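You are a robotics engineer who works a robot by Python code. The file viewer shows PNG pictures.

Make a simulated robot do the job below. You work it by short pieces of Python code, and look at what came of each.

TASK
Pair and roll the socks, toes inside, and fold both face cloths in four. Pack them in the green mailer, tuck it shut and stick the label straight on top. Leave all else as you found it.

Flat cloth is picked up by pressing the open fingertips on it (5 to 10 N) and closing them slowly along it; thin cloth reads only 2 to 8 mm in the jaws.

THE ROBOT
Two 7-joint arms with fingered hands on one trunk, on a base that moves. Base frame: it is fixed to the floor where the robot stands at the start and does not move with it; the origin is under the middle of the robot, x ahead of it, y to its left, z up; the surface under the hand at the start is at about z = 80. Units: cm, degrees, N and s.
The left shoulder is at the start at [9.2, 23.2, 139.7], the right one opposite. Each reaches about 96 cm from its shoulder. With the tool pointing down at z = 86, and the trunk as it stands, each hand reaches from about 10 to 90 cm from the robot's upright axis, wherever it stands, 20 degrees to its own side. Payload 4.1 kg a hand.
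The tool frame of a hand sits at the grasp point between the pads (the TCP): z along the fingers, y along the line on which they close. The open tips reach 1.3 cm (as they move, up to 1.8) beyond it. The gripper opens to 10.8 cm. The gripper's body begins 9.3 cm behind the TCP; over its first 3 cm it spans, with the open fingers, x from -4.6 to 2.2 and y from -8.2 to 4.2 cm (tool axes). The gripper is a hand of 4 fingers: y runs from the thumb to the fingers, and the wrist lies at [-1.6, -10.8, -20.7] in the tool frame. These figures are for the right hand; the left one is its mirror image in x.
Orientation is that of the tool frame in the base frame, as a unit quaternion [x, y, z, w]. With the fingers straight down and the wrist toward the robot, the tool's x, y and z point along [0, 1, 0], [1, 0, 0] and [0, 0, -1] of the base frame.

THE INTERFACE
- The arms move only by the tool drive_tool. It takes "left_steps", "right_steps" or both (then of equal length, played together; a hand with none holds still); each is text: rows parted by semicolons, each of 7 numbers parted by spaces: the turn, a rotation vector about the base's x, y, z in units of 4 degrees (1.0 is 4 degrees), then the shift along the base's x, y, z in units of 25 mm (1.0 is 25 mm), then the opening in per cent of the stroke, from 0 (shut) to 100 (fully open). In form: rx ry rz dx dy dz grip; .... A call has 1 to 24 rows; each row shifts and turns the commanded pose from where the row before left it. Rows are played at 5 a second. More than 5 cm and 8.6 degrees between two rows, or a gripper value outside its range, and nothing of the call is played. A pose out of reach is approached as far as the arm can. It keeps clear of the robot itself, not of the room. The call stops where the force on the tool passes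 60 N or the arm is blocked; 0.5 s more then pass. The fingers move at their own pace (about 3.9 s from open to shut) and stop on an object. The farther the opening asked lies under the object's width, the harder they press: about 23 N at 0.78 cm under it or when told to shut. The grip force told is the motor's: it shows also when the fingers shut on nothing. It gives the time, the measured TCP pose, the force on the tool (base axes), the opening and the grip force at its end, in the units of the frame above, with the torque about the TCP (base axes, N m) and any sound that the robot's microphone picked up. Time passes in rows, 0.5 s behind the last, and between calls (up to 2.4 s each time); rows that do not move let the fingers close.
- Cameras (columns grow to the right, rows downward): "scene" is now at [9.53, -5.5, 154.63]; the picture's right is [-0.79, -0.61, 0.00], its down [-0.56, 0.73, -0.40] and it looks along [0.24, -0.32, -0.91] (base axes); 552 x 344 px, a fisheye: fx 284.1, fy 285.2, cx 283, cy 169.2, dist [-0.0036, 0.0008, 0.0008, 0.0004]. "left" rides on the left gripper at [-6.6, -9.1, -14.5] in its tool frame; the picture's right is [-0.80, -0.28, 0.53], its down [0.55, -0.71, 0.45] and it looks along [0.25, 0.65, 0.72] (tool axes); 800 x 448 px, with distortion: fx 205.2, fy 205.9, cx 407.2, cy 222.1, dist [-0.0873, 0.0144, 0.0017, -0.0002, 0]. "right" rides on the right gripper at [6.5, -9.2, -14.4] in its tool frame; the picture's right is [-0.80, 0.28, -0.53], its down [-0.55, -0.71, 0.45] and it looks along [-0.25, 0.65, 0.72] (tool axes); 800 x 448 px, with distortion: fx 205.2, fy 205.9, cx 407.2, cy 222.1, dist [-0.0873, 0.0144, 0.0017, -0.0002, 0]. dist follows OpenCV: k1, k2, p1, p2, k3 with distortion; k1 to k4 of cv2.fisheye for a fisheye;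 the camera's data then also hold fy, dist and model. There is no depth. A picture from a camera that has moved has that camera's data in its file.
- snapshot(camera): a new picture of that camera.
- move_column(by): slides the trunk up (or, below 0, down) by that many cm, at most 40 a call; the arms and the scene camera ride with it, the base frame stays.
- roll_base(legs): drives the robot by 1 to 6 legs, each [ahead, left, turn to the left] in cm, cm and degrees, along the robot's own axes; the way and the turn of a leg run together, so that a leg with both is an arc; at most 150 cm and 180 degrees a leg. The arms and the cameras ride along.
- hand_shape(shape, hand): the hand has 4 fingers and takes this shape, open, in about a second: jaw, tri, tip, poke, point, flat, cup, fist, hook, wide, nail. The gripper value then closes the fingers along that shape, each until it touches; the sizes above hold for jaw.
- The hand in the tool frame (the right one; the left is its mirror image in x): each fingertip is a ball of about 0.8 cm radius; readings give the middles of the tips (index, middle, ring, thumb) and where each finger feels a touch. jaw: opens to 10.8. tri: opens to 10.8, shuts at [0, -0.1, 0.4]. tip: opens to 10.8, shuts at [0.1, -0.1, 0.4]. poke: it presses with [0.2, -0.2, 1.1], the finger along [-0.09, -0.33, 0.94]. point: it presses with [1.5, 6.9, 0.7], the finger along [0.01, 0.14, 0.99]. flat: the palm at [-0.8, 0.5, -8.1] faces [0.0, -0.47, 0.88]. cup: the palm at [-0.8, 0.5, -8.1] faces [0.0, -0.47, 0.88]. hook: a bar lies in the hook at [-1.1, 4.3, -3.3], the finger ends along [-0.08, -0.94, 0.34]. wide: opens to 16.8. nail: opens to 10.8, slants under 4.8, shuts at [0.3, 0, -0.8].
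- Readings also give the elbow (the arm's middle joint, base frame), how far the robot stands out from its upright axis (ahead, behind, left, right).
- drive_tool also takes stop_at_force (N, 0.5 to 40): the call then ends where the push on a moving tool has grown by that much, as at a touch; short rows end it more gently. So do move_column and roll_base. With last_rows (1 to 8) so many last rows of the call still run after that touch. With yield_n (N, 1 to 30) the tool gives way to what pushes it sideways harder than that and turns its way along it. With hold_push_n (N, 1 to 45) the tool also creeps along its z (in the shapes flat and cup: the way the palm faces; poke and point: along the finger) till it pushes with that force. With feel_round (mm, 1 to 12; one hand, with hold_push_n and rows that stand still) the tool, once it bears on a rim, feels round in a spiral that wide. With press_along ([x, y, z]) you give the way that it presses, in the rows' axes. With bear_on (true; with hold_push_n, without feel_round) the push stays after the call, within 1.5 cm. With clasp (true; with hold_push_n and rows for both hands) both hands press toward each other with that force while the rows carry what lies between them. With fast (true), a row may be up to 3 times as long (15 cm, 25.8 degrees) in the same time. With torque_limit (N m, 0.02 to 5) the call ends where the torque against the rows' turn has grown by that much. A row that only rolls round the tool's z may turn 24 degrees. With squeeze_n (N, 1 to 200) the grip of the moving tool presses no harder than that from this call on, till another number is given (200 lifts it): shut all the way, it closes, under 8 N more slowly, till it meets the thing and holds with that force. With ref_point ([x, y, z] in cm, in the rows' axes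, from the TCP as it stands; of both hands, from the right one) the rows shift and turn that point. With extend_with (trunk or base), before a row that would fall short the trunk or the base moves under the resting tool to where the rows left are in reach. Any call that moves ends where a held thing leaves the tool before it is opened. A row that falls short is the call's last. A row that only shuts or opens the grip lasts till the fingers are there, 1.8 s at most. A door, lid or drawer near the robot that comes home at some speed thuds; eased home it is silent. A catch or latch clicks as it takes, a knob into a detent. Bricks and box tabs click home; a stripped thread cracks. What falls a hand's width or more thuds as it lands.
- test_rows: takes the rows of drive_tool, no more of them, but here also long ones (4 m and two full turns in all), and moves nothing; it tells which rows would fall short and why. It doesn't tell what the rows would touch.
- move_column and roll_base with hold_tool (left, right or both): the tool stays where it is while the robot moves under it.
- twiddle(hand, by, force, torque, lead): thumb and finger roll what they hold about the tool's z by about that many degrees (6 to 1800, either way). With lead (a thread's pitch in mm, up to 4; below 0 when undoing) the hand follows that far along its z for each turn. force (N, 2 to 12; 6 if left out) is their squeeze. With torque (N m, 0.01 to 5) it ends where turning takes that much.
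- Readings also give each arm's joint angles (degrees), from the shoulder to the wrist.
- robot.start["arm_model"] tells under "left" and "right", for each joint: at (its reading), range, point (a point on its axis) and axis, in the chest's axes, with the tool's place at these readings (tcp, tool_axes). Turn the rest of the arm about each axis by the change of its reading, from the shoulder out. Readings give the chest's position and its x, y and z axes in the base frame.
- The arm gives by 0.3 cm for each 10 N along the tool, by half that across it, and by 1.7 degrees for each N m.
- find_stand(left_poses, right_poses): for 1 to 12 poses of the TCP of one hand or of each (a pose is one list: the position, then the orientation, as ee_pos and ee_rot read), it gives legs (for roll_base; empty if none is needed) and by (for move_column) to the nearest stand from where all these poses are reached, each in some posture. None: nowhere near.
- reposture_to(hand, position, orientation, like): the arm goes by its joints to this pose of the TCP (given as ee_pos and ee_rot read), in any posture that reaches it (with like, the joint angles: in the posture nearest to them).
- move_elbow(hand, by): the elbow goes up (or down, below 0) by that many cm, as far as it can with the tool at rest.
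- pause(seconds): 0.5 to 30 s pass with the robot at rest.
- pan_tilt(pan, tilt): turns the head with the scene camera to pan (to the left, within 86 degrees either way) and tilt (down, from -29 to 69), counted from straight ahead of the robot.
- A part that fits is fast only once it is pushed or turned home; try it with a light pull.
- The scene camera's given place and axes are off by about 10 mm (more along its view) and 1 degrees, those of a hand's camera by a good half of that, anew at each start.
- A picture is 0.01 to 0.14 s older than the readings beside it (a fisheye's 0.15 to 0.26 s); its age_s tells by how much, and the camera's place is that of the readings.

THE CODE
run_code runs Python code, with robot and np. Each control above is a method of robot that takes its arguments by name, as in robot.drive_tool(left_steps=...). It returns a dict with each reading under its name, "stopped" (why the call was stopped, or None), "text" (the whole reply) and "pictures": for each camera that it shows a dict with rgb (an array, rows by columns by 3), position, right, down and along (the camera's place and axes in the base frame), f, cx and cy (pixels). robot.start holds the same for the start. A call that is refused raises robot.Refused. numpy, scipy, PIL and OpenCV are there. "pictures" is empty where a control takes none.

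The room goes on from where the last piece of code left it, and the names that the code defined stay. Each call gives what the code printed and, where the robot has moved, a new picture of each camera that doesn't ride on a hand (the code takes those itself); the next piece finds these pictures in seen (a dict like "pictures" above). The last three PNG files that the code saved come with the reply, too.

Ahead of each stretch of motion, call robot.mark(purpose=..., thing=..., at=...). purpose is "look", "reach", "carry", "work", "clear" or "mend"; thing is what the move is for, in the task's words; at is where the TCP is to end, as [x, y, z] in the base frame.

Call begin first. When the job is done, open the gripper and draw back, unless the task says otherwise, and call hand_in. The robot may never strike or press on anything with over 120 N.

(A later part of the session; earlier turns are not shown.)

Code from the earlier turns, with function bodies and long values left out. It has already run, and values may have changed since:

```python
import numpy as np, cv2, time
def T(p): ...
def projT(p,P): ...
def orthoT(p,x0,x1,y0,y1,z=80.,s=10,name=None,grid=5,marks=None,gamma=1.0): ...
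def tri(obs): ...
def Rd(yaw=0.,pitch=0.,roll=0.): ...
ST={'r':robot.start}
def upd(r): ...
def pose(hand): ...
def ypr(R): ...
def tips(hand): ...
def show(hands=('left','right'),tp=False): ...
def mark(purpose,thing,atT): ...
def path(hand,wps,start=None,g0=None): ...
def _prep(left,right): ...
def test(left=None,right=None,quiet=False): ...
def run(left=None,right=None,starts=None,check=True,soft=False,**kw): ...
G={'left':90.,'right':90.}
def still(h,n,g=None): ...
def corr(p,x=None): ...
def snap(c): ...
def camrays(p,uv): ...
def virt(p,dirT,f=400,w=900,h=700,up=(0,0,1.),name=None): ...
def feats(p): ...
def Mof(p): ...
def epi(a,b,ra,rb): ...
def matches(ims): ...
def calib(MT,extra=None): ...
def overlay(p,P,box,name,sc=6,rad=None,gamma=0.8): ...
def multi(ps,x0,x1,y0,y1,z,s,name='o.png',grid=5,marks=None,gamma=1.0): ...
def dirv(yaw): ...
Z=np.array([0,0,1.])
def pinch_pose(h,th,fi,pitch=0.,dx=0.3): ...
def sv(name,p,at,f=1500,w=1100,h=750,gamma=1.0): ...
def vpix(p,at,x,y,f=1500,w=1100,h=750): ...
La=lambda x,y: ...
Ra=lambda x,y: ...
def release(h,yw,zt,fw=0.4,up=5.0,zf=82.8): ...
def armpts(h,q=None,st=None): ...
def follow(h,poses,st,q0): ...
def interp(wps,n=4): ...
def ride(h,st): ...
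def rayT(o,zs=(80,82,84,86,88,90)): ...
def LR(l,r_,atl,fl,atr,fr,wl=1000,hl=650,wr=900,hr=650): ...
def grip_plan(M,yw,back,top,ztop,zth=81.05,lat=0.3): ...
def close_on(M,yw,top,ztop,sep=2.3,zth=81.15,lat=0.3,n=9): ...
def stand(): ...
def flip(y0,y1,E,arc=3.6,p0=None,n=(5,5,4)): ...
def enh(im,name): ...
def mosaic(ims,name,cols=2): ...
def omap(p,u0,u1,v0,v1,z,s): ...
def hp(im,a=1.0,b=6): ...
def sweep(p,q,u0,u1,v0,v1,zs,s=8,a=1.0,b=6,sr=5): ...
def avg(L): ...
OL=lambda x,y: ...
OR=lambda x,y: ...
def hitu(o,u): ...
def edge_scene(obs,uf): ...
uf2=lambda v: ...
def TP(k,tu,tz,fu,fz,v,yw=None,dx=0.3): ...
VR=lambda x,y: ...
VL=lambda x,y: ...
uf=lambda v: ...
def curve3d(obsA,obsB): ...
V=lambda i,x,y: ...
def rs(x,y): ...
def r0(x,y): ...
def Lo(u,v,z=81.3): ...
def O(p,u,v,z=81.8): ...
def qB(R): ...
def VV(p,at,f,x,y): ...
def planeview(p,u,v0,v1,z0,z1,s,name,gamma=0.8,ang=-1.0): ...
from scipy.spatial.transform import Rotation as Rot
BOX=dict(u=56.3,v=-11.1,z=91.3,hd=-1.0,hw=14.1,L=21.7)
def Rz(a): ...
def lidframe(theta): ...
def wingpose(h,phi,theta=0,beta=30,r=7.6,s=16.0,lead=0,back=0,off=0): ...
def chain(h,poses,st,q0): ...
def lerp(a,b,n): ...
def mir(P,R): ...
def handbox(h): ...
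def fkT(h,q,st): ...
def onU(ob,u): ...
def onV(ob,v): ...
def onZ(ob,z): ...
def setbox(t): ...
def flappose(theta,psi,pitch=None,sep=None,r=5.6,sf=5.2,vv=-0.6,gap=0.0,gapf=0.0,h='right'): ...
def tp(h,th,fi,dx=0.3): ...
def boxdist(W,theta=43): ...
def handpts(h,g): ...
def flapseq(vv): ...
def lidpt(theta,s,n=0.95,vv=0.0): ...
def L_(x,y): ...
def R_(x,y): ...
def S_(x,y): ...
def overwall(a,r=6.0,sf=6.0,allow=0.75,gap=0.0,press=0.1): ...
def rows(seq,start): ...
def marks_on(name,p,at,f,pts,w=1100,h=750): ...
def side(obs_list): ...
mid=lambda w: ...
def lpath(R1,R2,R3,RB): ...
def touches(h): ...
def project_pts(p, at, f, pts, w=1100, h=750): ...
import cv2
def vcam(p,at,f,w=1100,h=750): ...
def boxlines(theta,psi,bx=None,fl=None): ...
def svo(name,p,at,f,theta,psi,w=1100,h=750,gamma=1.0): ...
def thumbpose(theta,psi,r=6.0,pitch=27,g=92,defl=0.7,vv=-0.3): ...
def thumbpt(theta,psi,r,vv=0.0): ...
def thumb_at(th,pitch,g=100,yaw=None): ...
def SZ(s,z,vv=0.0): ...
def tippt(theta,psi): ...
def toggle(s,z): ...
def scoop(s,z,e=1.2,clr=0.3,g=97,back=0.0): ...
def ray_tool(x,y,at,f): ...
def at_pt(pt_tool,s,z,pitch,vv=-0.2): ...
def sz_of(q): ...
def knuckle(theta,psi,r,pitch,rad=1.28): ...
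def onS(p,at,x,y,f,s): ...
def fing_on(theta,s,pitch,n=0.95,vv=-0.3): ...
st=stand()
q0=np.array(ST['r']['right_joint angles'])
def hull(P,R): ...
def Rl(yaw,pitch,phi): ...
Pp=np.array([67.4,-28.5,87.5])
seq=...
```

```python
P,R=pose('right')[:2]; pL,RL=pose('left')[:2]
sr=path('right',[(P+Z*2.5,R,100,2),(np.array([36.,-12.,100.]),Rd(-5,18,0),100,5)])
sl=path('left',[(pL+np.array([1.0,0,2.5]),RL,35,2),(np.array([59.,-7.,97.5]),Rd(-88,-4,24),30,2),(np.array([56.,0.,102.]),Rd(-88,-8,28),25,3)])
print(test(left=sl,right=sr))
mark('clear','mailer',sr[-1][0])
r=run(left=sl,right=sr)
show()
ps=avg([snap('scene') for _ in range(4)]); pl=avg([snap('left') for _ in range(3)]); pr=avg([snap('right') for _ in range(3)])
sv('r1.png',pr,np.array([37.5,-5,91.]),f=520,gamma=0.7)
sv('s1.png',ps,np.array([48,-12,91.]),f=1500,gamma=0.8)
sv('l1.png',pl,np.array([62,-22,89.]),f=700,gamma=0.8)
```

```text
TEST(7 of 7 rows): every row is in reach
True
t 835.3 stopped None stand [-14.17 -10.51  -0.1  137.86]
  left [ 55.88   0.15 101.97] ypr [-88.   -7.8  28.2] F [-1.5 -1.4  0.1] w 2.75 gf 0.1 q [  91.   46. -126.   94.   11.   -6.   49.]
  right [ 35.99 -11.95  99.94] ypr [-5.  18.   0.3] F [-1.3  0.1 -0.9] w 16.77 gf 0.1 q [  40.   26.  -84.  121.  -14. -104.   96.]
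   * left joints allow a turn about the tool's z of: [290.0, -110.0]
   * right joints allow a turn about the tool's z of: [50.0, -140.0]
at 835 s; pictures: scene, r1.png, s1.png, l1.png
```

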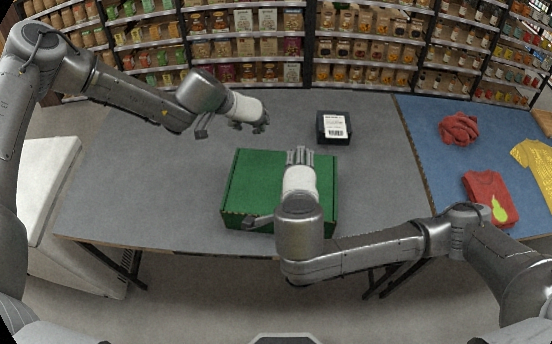

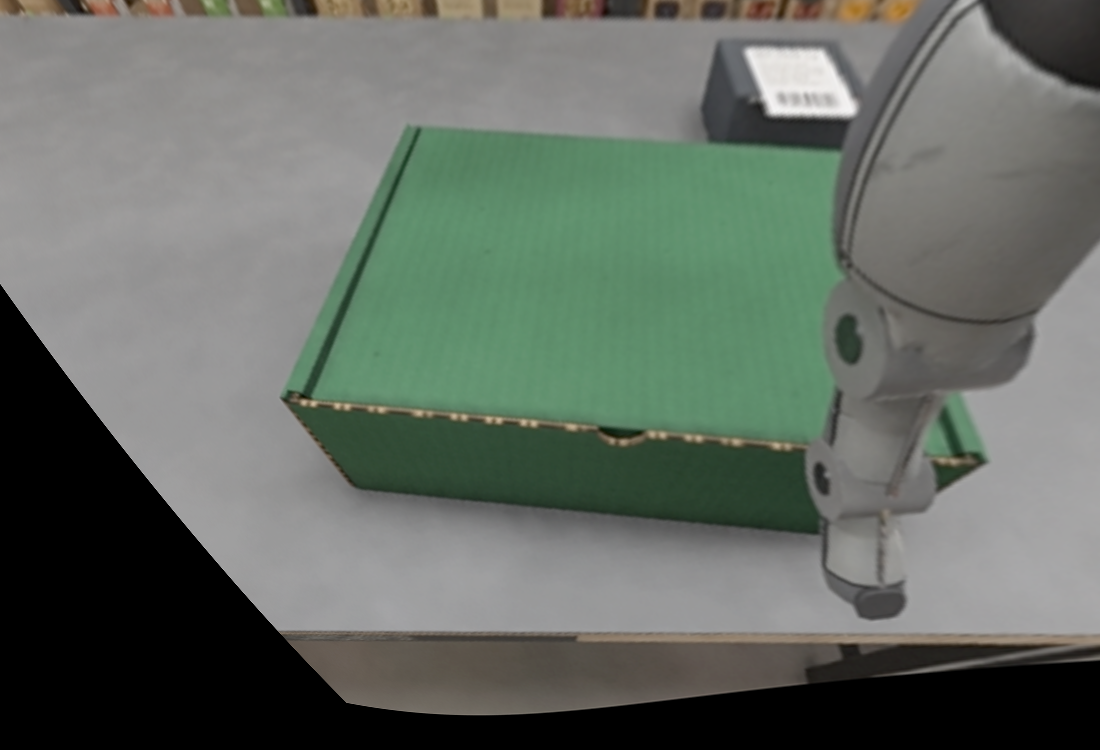

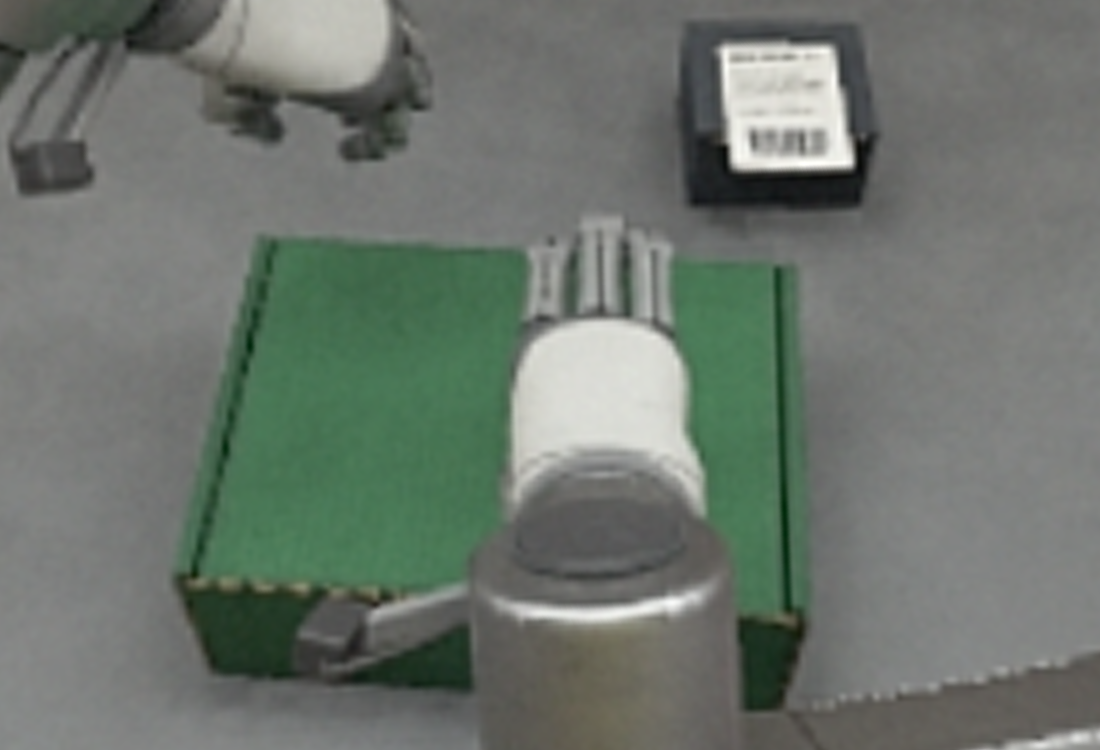

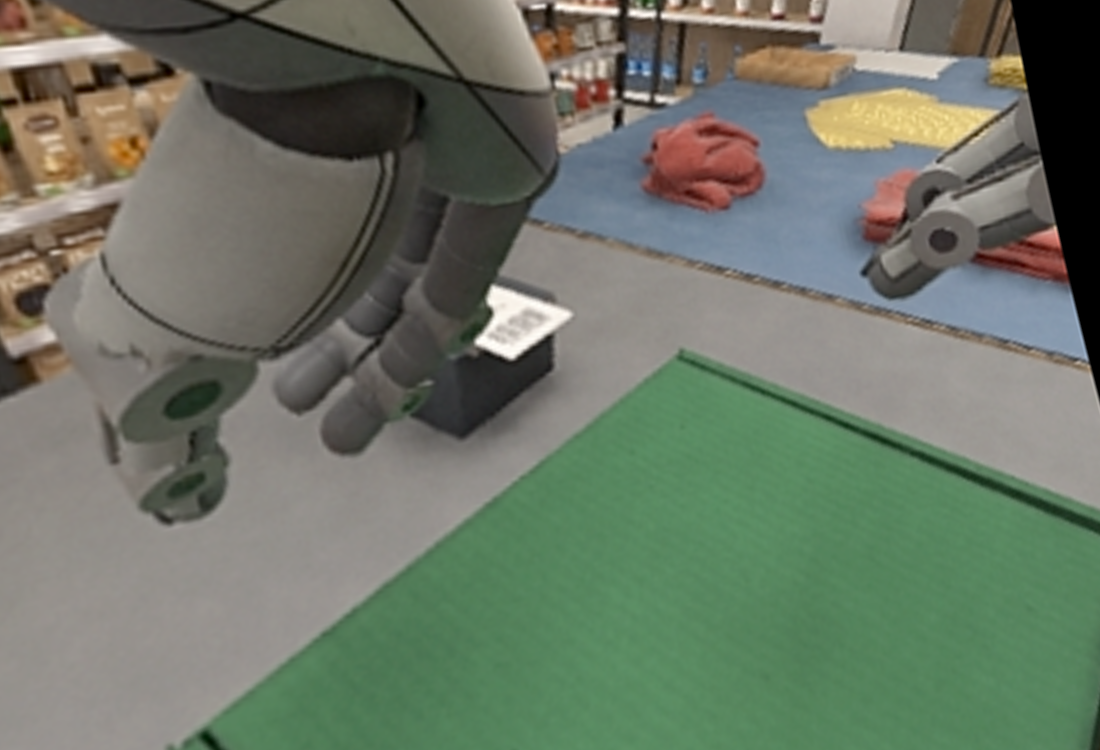

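```python
atL=np.array([70,-28,87.4])
sv('r1.png',pr,atL,f=2600,gamma=0.8); sv('s1.png',ps,atL,f=4200,gamma=0.8); sv('l1.png',pl,atL,f=2200,gamma=0.8)
A1=np.array([37.5,-5,91.]); A2=np.array([48,-12,91.]); A3=np.array([62,-22,89.])
for nm,obs in [('FL',[vpix(pr,A1,283,397,520),vpix(ps,A2,174,579,1500)]),('BL',[vpix(pr,A1,406,126,520),vpix(ps,A2,258,237,1500)]),('FR',[vpix(pr,A1,988,460,520),vpix(ps,A2,806,618,1500)]),('BR',[vpix(pl,A3,681,349,700),vpix(ps,A2,797,267,1500)])]:
    print(nm,tri(obs),[onZ(o,91.0).round(2) for o in obs])
```

```text
FL (array([35.87,  6.76, 91.7 ]), [0.07, 0.07]) [array([36.4 ,  7.18, 91.  ]), array([36.19,  6.94, 91.  ])]
BL (array([58.47,  4.66, 91.18]), [0.13, 0.13]) [array([58.74,  4.88, 91.  ]), array([58.68,  4.58, 91.  ])]
FR (array([ 33.18, -23.9 ,  90.47]), [0.04, 0.04]) [array([ 32.98, -23.43,  91.  ]), array([ 32.87, -23.78,  91.  ])]
BR (array([ 55.53, -26.52,  90.68]), [0.06, 0.06]) [array([ 55.4, -26.1,  91. ]), array([ 55.18, -26.42,  91.  ])]
at 835 s; pictures: r1.png, s1.png, l1.png
```

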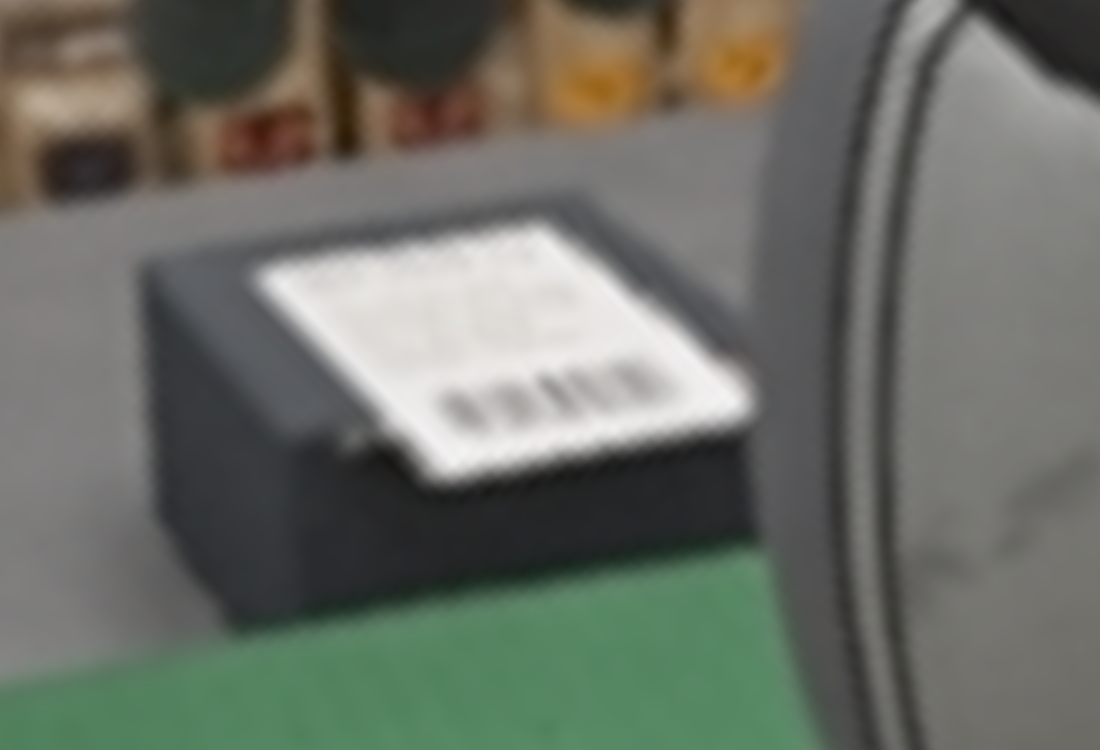

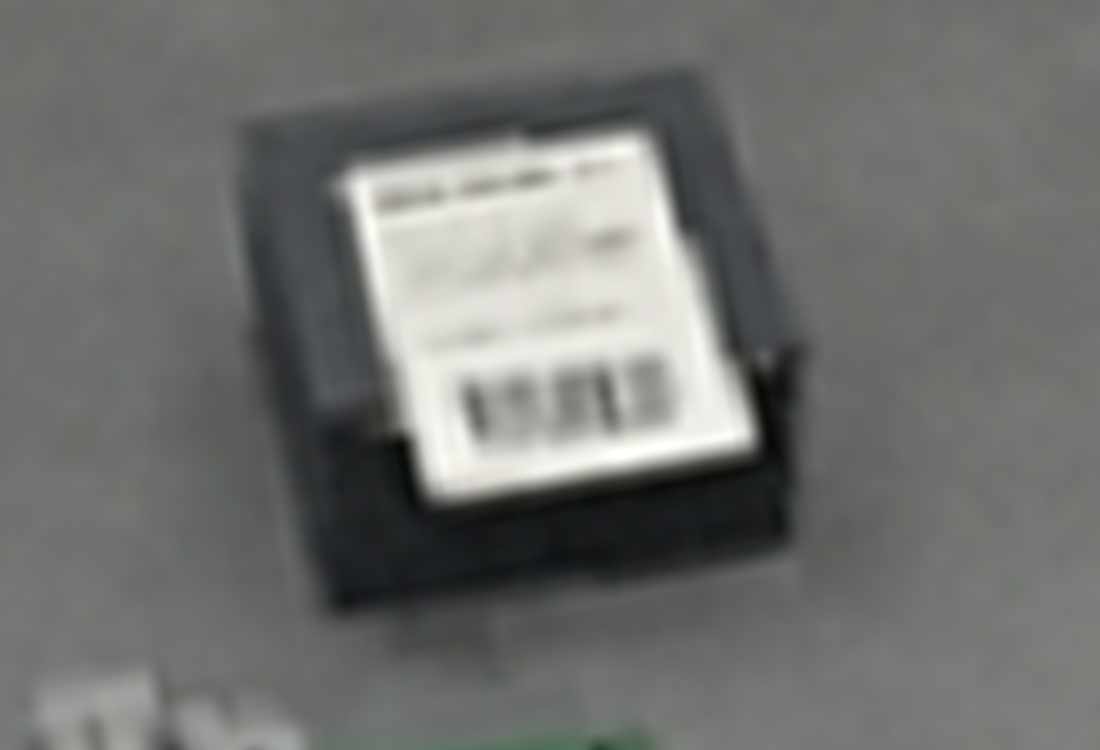

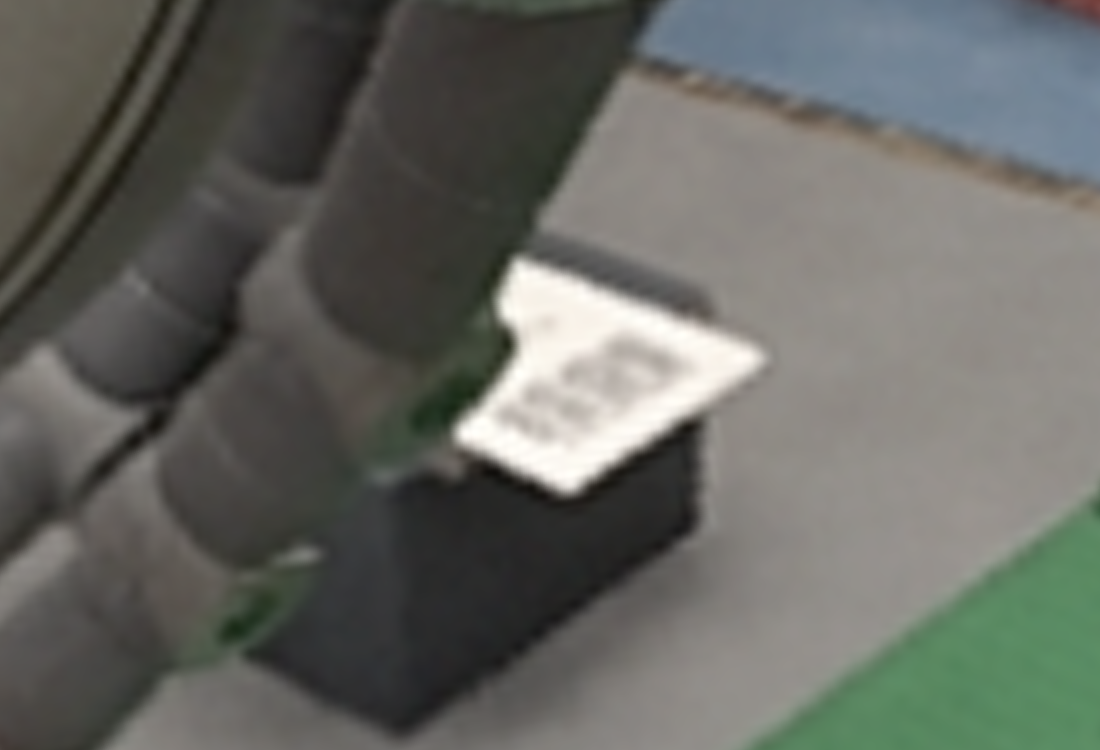

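```python
NL=[vpix(pr,atL,433,486,2600),vpix(ps,atL,432,507,4200),vpix(pl,atL,570,498,2200)]
NR=[vpix(pr,atL,765,412,2600),vpix(ps,atL,762,450,4200),vpix(pl,atL,772,356,2200)]
FLl=[vpix(pr,atL,252,273,2600),vpix(ps,atL,338,172,4200)]
FRl=[vpix(pr,atL,545,220,2600),vpix(ps,atL,645,126,4200)]
BAR=[vpix(pr,atL,348,440,2600),vpix(ps,atL,375,430,4200),vpix(pl,atL,447,467,2200)]
for nm,o in [('NL',NL),('NR',NR),('FL',FLl),('FR',FRl),('barL',BAR),('foot',[vpix(pr,atL,235,630,2600),vpix(ps,atL,332,612,4200),vpix(pl,atL,400,738,2200)][1:])]:
    print(nm,tri(o),[onZ(x,87.4).round(2) for x in o])
```

```text
NL (array([ 66.56, -24.05,  87.24]), [0.38, 0.26, 0.14]) [array([ 66.27, -23.52,  87.4 ]), array([ 66.36, -24.27,  87.4 ]), array([ 66.38, -24.02,  87.4 ])]
NR (array([ 66.54, -31.94,  87.24]), [0.47, 0.3, 0.2]) [array([ 66.27, -31.24,  87.4 ]), array([ 66.3 , -32.18,  87.4 ]), array([ 66.37, -31.98,  87.4 ])]
FL (array([ 79.06, -24.61,  87.05]), [0.16, 0.16]) [array([ 78.44, -24.24,  87.4 ]), array([ 78.53, -24.66,  87.4 ])]
FR (array([ 79.03, -32.6 ,  87.01]), [0.22, 0.22]) [array([ 78.45, -32.08,  87.4 ]), array([ 78.37, -32.61,  87.4 ])]
barL (array([ 69.4 , -23.35,  87.23]), [0.37, 0.24, 0.16]) [array([ 68.97, -22.8 ,  87.4 ]), array([ 69.18, -23.55,  87.4 ]), array([ 69.27, -23.37,  87.4 ])]
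foot (array([ 70.31, -22.51,  80.1 ]), [0.15, 0.15]) [array([ 63.66, -21.34,  87.4 ]), array([ 63.93, -15.68,  87.4 ])]
at 835 s; pictures: none, as the robot has not moved
```

```python
BOX.update(u=57.0,v=-10.9,hd=-5.8)
mark('reach','label',np.array([67.3,-28.7,87.9]))
r=upd(robot.hand_shape(shape='tri',hand='right')); G['right']=100
r=upd(robot.move_column(by=-10,hold_tool='both'))
show(); print(ST['r']['right_fingertips'], 'elbows',np.round(T(np.array(ST['r']['right_elbow'])),1),np.round(T(np.array(ST['r']['left_elbow'])),1))
PIN=np.array([0,-0.1,0.4])
Rp=Rl(-2,54,28); Cp=np.array([67.6,-28.6,87.6]); Pp=Cp-Rp@PIN
wps=[(np.array([50.,-27.,101.]),Rl(-3,37,15),65,6),(Pp-Rp[:,2]*8+Z*1.0,Rl(-2,51,27),35,5),(Pp-Rp[:,2]*3.5,Rp,30,3)]
sr=path('right',wps+[(Pp,Rp,30,3)]); print(test(right=sr)); print(hull(Pp,Rp))
for a,b,c in sr: 
    hh=hull(a,b); print(a.round(1),hh['cam'],hh['thbase1'],hh['thmid'],(a+b@np.array([-.5,-0.054*c-0.75,0.3])).round(1))
```

```text
t 838.4 stopped None stand [-14.19 -10.51  -0.1  127.85]
  left [ 55.98   0.17 102.01] ypr [-88.   -7.8  28.2] F [-2.7 -1.5  0.9] w 2.77 gf 0.1 q [ 106.   48. -134.   98.   10.   -0.   59.]
  right [ 36.03 -11.98  99.98] ypr [-5.  17.9  0.2] F [-2.4  1.  -2.2] w 10.54 gf 0.1 q [  41.   21.  -71.  130.  -11. -116.   82.]
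[[1.03, 6.1, 0.41], [-0.98, 6.04, 0.5], [-2.7, -0.69, -5.85], [-0.73, -6.07, 0.21]] elbows [ 19.8 -42.3 101.3] [ 27.6  27.2 143. ]
TEST(17 of 17 rows): every row is in reach
True
{'cam': [49.2, -29.2, 89.7], 'wrist': [46.5, -39.2, 89.5], 'thbase1': [55.0, -30.8, 86.7], 'thbase2': [52.8, -32.1, 88.2], 'thmid': [60.8, -30.7, 85.8]}
[ 38.4 -14.5 100.2] [25.0, -7.6, 110.5] [27.5, -11.9, 106.0] [31.6, -14.2, 102.4] [ 33.  -14.6  97.8]
[ 40.7 -17.  100.3] [26.6, -10.8, 110.1] [29.4, -14.8, 105.6] [33.8, -16.9, 102.2] [ 35.8 -17.1  97.7]
[ 43.  -19.5 100.5] [28.2, -14.0, 109.7] [31.4, -17.8, 105.2] [36.1, -19.7, 101.9] [ 38.5 -19.7  97.8]
[ 45.3 -22.  100.7] [29.9, -17.2, 109.1] [33.5, -20.8, 104.7] [38.3, -22.4, 101.7] [ 41.3 -22.2  97.8]
[ 47.7 -24.5 100.8] [31.6, -20.4, 108.6] [35.6, -23.7, 104.2] [40.6, -25.1, 101.4] [ 44.1 -24.7  98. ]
[ 50. -27. 101.] [33.4, -23.6, 107.9] [37.7, -26.6, 103.7] [42.9, -27.8, 101.2] [ 46.8 -27.2  98.1]
[ 52.3 -28.1  99.4] [35.3, -25.4, 105.6] [39.9, -28.2, 101.5] [45.3, -29.1, 99.2] [ 49.5 -28.3  96.6]
[ 54.6 -29.1  97.8] [37.2, -27.2, 103.2] [42.1, -29.7, 99.3] [47.6, -30.4, 97.2] [ 52.2 -29.4  95. ]
[ 56.9 -30.2  96.2] [39.2, -28.9, 100.8] [44.4, -31.2, 97.0] [50.0, -31.6, 95.2] [ 54.9 -30.5  93.6]
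[ 59.2 -31.3  94.6] [41.3, -30.7, 98.3] [46.7, -32.7, 94.8] [52.4, -32.9, 93.3] [ 57.6 -31.5  92.1]
[ 61.5 -32.3  93. ] [43.5, -32.4, 95.8] [49.1, -34.2, 92.5] [54.9, -34.1, 91.3] [ 60.2 -32.6  90.7]
[ 62.6 -31.7  91.9] [44.5, -31.9, 94.4] [50.2, -33.6, 91.2] [56.0, -33.5, 90.1] [ 61.4 -31.9  89.6]
[ 63.7 -31.   90.8] [45.6, -31.3, 93.0] [51.3, -32.9, 89.8] [57.2, -32.9, 88.8] [ 62.6 -31.3  88.6]
[ 64.8 -30.3  89.7] [46.6, -30.7, 91.5] [52.4, -32.3, 88.5] [58.3, -32.2, 87.6] [ 63.8 -30.6  87.5]
[ 65.7 -29.8  89.1] [47.5, -30.2, 90.9] [53.3, -31.8, 87.9] [59.1, -31.7, 87.0] [ 64.7 -30.1  86.9]
[ 66.5 -29.3  88.5] [48.3, -29.7, 90.3] [54.1, -31.3, 87.3] [60.0, -31.2, 86.4] [ 65.5 -29.6  86.3]
[ 67.4 -28.8  87.9] [49.2, -29.2, 89.7] [55.0, -30.8, 86.7] [60.8, -30.7, 85.8] [ 66.4 -29.   85.7]
at 838 s; pictures: scene
```

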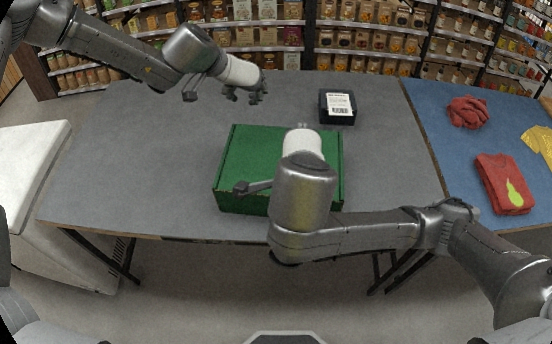

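```python
sr=path('right',wps)
mark('reach','label',Pp)
r=run(right=sr)
show(); print(tips('right'),'elbow',np.round(T(np.array(ST['r']['right_elbow'])),1))
ps=avg([snap('scene') for _ in range(3)]); pl=avg([snap('left') for _ in range(3)]); pr=avg([snap('right') for _ in range(3)])
atP=np.array([67,-28,87.3])
sv('r1.png',pr,atP,f=900,gamma=0.8); sv('l1.png',pl,atP,f=1500,gamma=0.8); sv('s1.png',ps,np.array([56,-26,88.]),f=1700,gamma=0.8)
```

```text
t 842.5 stopped None stand [-14.16 -10.56  -0.1  127.86]
  left [ 55.97   0.13 101.98] ypr [-88.   -7.8  28.2] F [-1.8 -1.   0.1] w 2.77 gf 0.0 q [ 106.   48. -134.   98.   10.   -1.   59.]
  right [ 64.85 -30.43  89.71] ypr [21.4 57.3 15.6] F [-1.3 -1.9 -2. ] w 3.02 gf 0.1 q [ 23.   4.   7.  59. -58.  26.  76.]
   * right joints allow a turn about the tool's z of: [240.0, -270.0]
[[ 66.25 -29.49  91.69]
 [ 67.03 -31.1   91.16]
 [ 60.96 -35.54  91.51]
 [ 63.82 -30.39  87.52]] elbow [ 10.7 -36.5  93.9]
at 842 s; pictures: scene, r1.png, l1.png, s1.png
```

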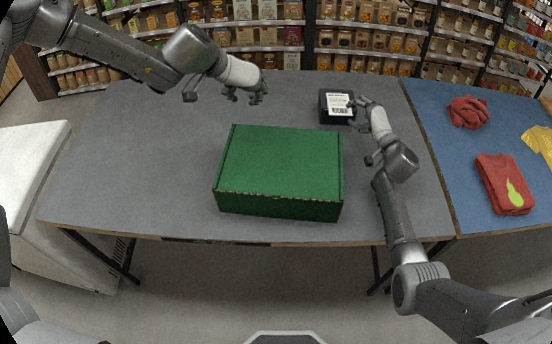

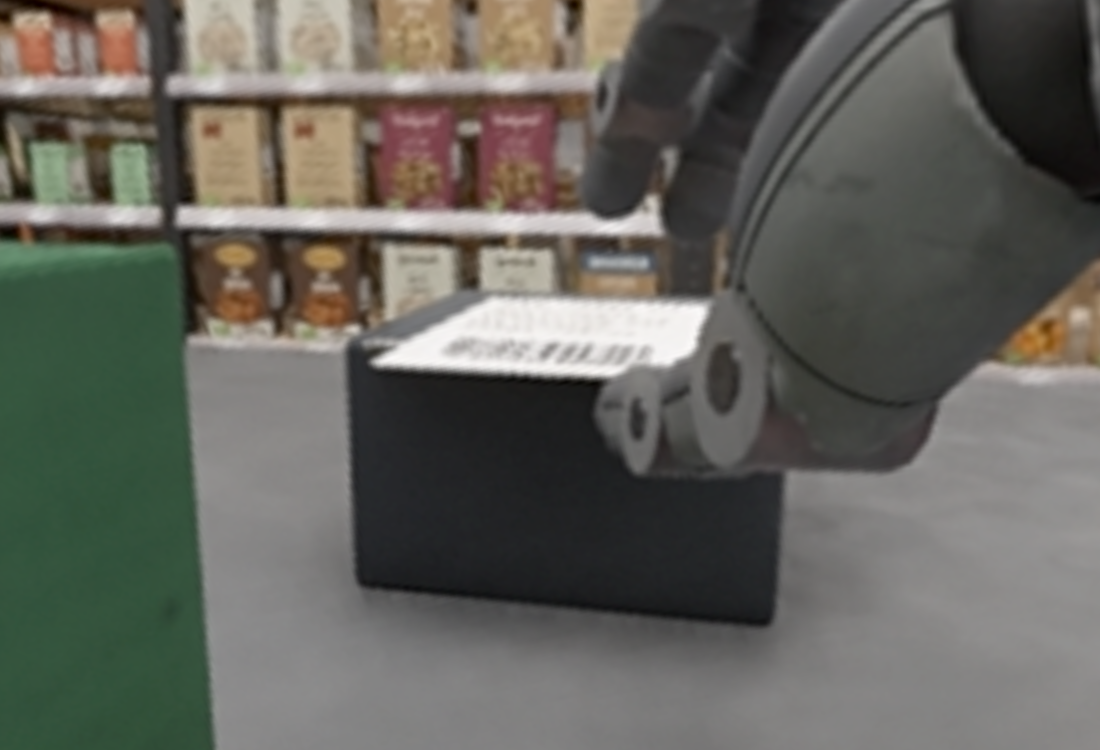

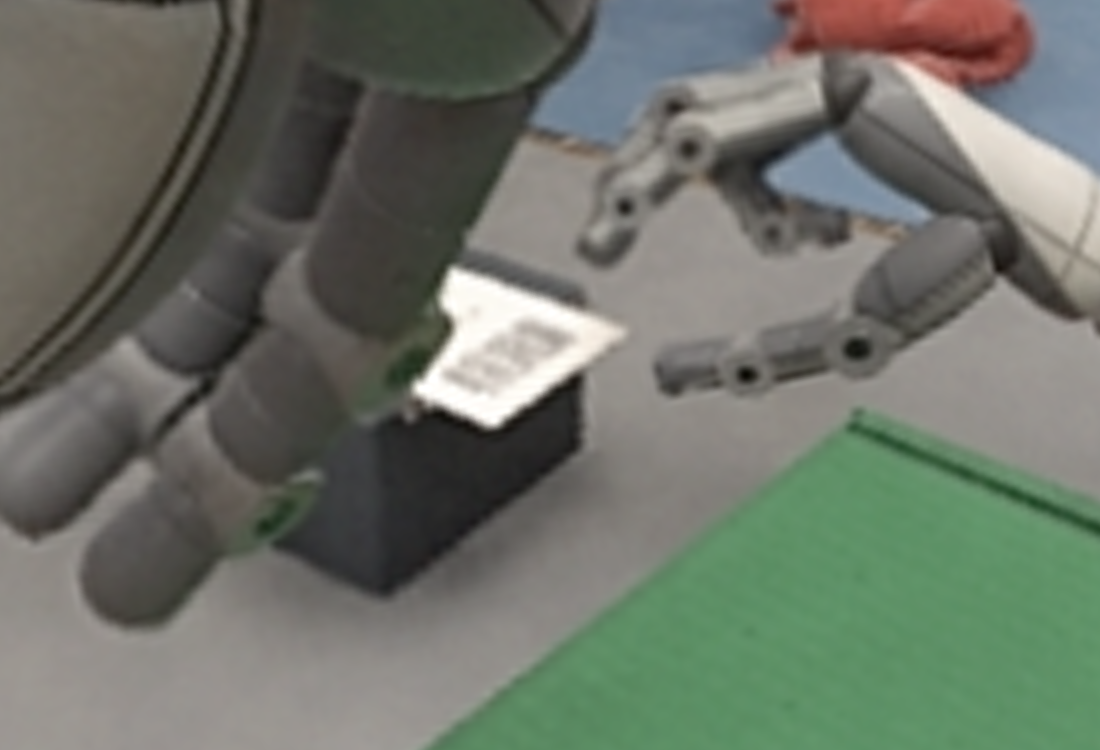

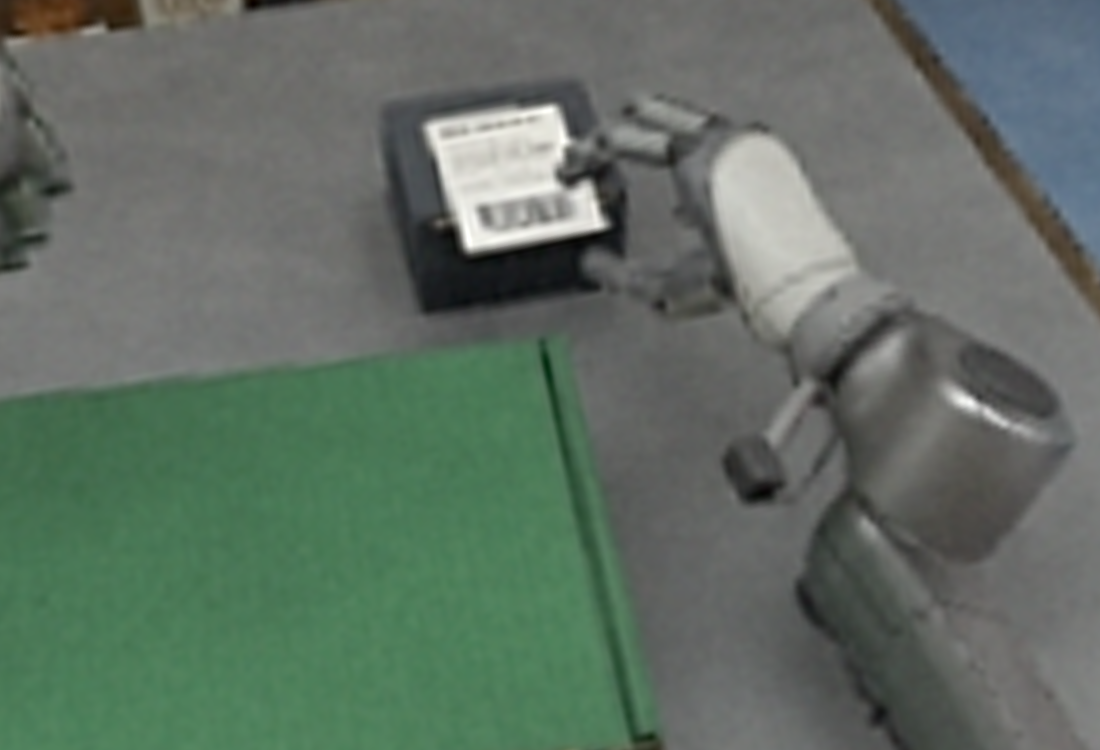

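```python
A4=np.array([56,-26,88.])
print('NL',tri([vpix(pr,atP,370,365,900),vpix(pl,atP,491,431,1500),vpix(ps,A4,468,255,1700)]))
print('NR',tri([vpix(pl,atP,629,330,1500),vpix(ps,A4,609,229,1700)]))
print('edge z at u=66.5',[onU(vpix(pr,atP,x,y,900),66.5).round(2) for x,y in [(370,365),(500,372),(600,378)]])
print('thumb via left cam',onV(vpix(pl,atP,678,370,1500),-30.39).round(2),'index',onV(vpix(pl,atP,606,243,1500),-29.49).round(2))
ps8=avg([snap('scene') for _ in range(10)])
orthoT(ps8,28,84,-38,12,91.0,16,'o1.png')
# sub-pixel edges of the green top in an ortho view
def orthoarr(p,u0,u1,v0,v1,z,s):
    uu=u1-(np.arange(int((u1-u0)*s))+.5)/s; vv=v1-(np.arange(int((v1-v0)*s))+.5)/s
    U,V_=np.meshgrid(uu,vv,indexing='ij'); Pn=np.c_[U.ravel(),V_.ravel(),np.full(U.size,z)]
    # coarse projection + interpolation
    gi=np.linspace(0,len(uu)-1,25); gj=np.linspace(0,len(vv)-1,25)
    grid=np.array([[np.ravel(projT(p,np.array([np.interp(i,np.arange(len(uu)),uu),np.interp(j,np.arange(len(vv)),vv),z])))[:2] for j in gj] for i in gi])
    from scipy.interpolate import RectBivariateSpline as RB_
    mx=RB_(gi,gj,grid[...,0])(np.arange(len(uu)),np.arange(len(vv))).astype(np.float32); my=RB_(gi,gj,grid[...,1])(np.arange(len(uu)),np.arange(len(vv))).astype(np.float32)
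    return cv2.remap(p['rgb'],mx,my,cv2.INTER_CUBIC).astype(float),uu,vv
def boxedges(p):
    im,uu,vv=orthoarr(p,28,64,-32,12,91.0,12); gq=im[...,1]-(im[...,0]+im[...,2])/2
    thr=(np.median(gq[(uu>40)&(uu<50)][:,(vv<-3)&(vv>-20)])+0)/2
    back=[(v,uu[np.argmax(gq[:,j]>thr)]) for j,v in enumerate(vv) if -22<v<2]
    b=np.polyfit(*np.array(back).T,1)
    L_=[(u,vv[np.argmax(gq[i]>thr)]) for i,u in enumerate(uu) if 39<u<55]; l=np.polyfit(*np.array(L_).T,1)
    R__=[(u,vv[len(vv)-1-np.argmax(gq[i,::-1]>thr)]) for i,u in enumerate(uu) if 37<u<53]; r_=np.polyfit(*np.array(R__).T,1)
    return dict(back_hd=-np.degrees(np.arctan(b[0])),back_u=np.polyval(b,-11),left_hd=np.degrees(np.arctan(l[0])),left_v=np.polyval(l,46),right_hd=np.degrees(np.arctan(r_[0])),right_v=np.polyval(r_,46))
print({k:round(v,2) for k,v in boxedges(ps8).items()})
```

```text
NL (array([ 66.36, -24.08,  87.49]), [0.19, 0.18, 0.31])
NR (array([ 66.56, -32.25,  87.28]), [0.06, 0.06])
edge z at u=66.5 [array([ 66.5 , -23.83,  87.5 ]), array([ 66.5 , -26.93,  87.44]), array([ 66.5 , -29.22,  87.38])]
thumb via left cam [ 63.46 -30.39  87.52] index [ 65.83 -29.49  91.91]
{'back_hd': np.float64(-5.89), 'back_u': np.float64(57.0), 'left_hd': np.float64(-6.92), 'left_v': np.float64(5.85), 'right_hd': np.float64(-5.96), 'right_v': np.float64(-25.35)}
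at 842 s; pictures: o1.png
```

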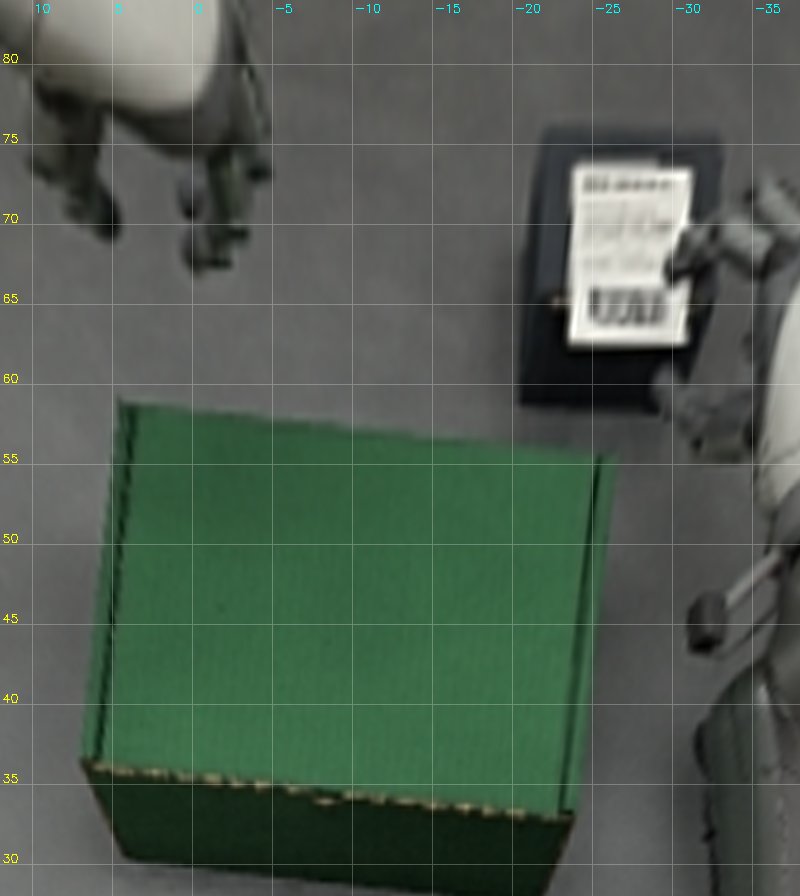

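```python
BOX.update(hd=-6.0)
Cp=np.array([67.75,-28.6,87.6]); Pp=Cp-Rp@PIN
sr=path('right',[(Pp-np.array([1.2,0.5,0]),Rp,28,2),(Pp,Rp,22,2)])
mark('reach','label',Pp)
r=run(right=sr)
sr=path('right',[(Pp,Rp,0,1)])+path('right',[(Pp,Rp,0,4)],g0=0)
r=run(right=[(pose('right')[0],pose('right')[1],0)]*5,squeeze_n=6)
show(['right']); print(tips('right'),ST['r']['right_fingertips'])
ps=avg([snap('scene') for _ in range(3)]); pl=avg([snap('left') for _ in range(3)]); pr=avg([snap('right') for _ in range(3)])
atP=np.array([68,-28,87.3])
sv('r1.png',pr,atP,f=1100,gamma=0.8); sv('l1.png',pl,atP,f=1800,gamma=0.8); sv('s1.png',ps,np.array([64,-27,88.]),f=2600,gamma=0.8)
```

```text
t 846.0 stopped None stand [-14.21 -10.54  -0.1  127.86]
  right [ 67.43 -28.75  88.02] ypr [21.  57.3 16.2] F [-2.2 -1.9  1.7] w 0.32 gf 6.1 q [ 28.   1.  11.  49. -54.  28.  66.]
   * left_mean force: [-2.01, -0.36, 0.49]
   * right_mean force: [-2.81, -0.94, 0.55]
   * right_touch: [[0.67, 0.15, 0.61], [-1.14, 0.89, 1.13], -, [0.21, -0.4, -0.5]]
   * right joints allow a turn about the tool's z of: [90.0, -80.0]
[[ 67.82 -27.74  88.52]
 [ 68.77 -29.35  88.54]
 [ 63.08 -34.11  90.32]
 [ 67.21 -28.49  87.26]] [[0.91, 0.61, 0.47], [-0.85, 1.22, 0.44], [-2.66, -0.57, -6.75], [0.1, -0.75, 0.35]]
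at 846 s; pictures: scene, r1.png, l1.png, s1.png
```

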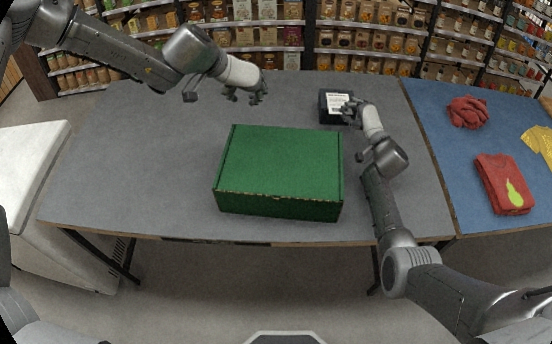

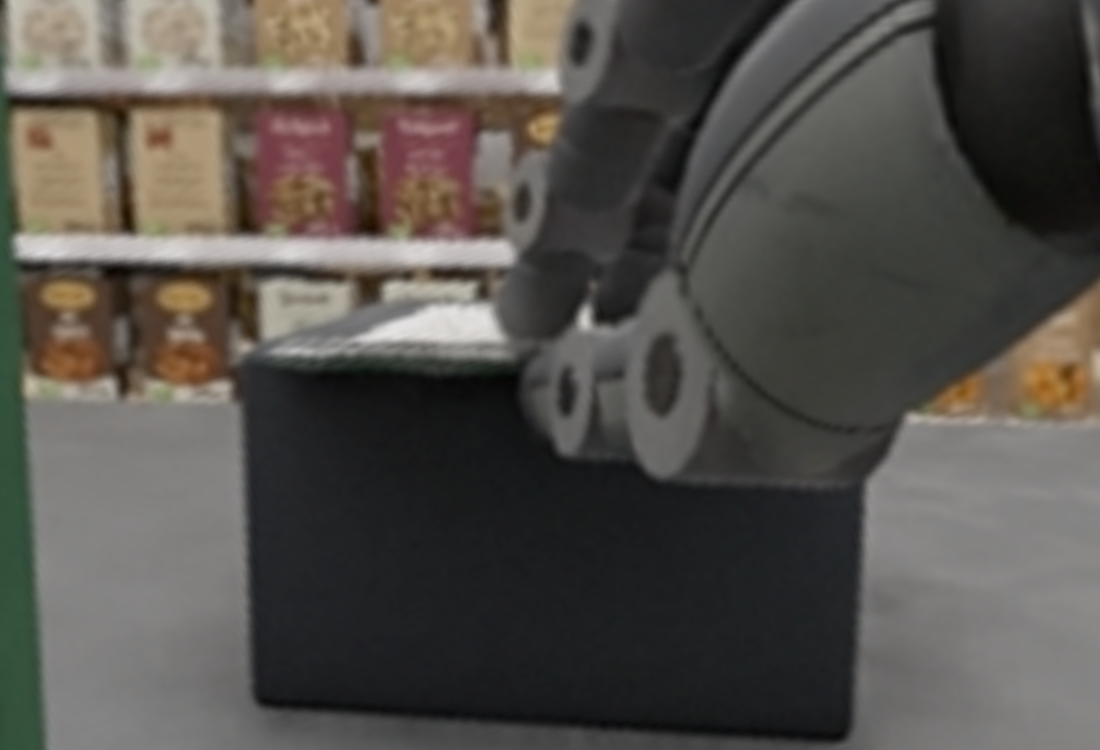

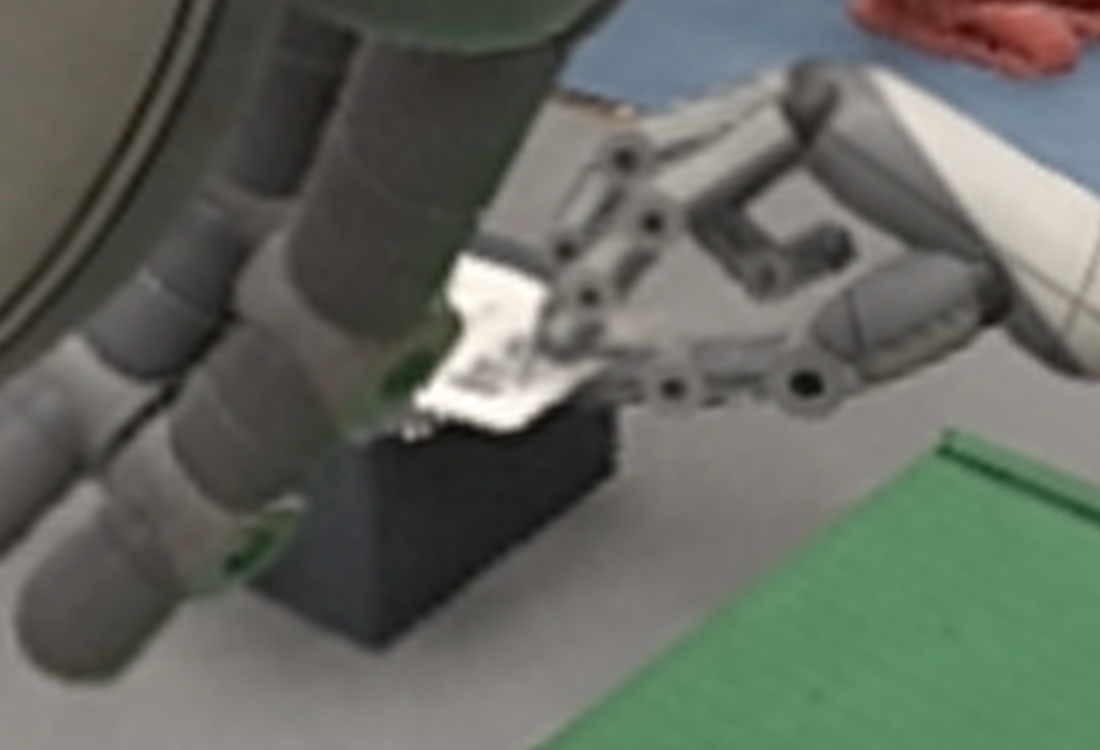

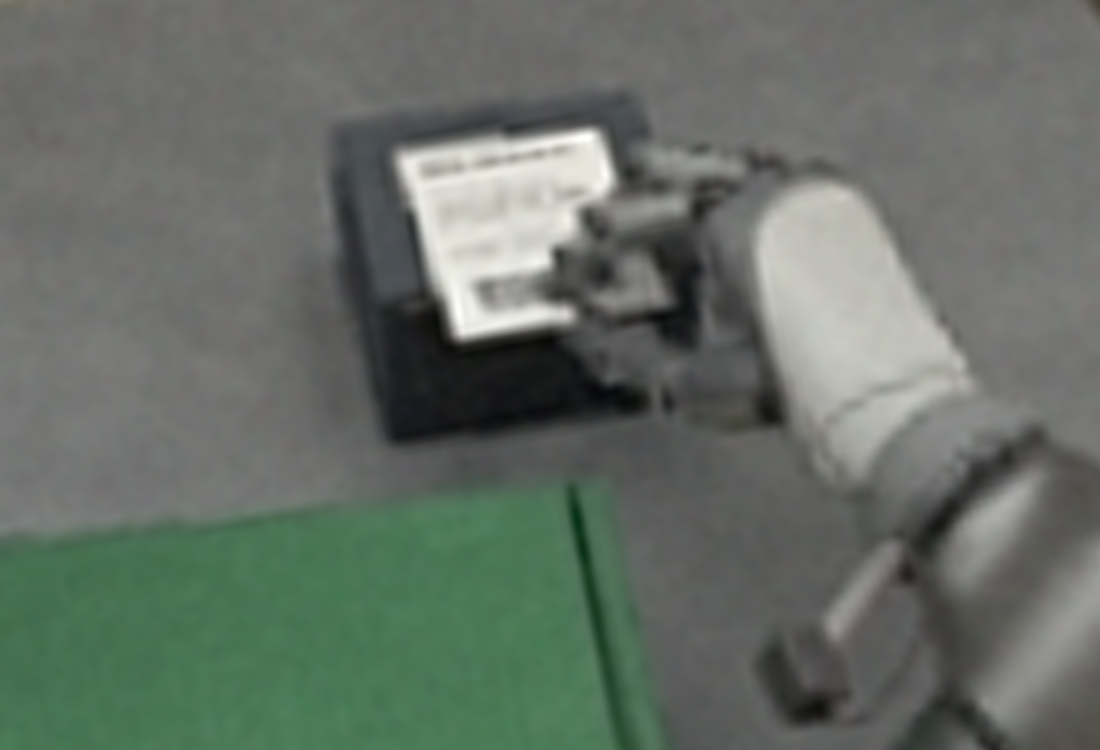

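```python
P,R=pose('right')[:2]; eL=dirv(-2)
sr=path('right',[(P+Z*1.5+eL*0.35,R,0,2),(P+Z*4.5+eL*1.6,R,0,4)])
mark('work','label (peel off)',sr[-1][0])
r=run(right=sr,stop_at_force=7)
show(['right']); print(ST['r']['right_fingertips'])
ps=avg([snap('scene') for _ in range(3)]); pl=avg([snap('left') for _ in range(3)]); pr=avg([snap('right') for _ in range(3)])
atP=np.array([71,-28,89.])
sv('r1.png',pr,atP,f=1100,gamma=0.8); sv('l1.png',pl,atP,f=1800,gamma=0.8); sv('s1.png',ps,np.array([68,-27,88.]),f=2600,gamma=0.8)
```

```text
t 849.2 stopped None stand [-14.14 -10.55  -0.1  127.86]
  right [ 69.04 -28.75  92.32] ypr [21.2 57.1 16.3] F [-0.8 -2.  -1.9] w 0.21 gf 3.0 q [ 30.   5.   6.  54. -56.  23.  75.]
   * right_touch: [[0.72, -0.23, 0.37], -, -, [0.38, -0.13, 0.31]]
   * right joints allow a turn about the tool's z of: [220.0, -280.0]
[[0.89, 0.56, 0.4], [-1.02, 0.82, 0.32], [-2.71, -0.72, -6.65], [0.1, -0.75, 0.35]]
at 849 s; pictures: scene, r1.png, l1.png, s1.png
```

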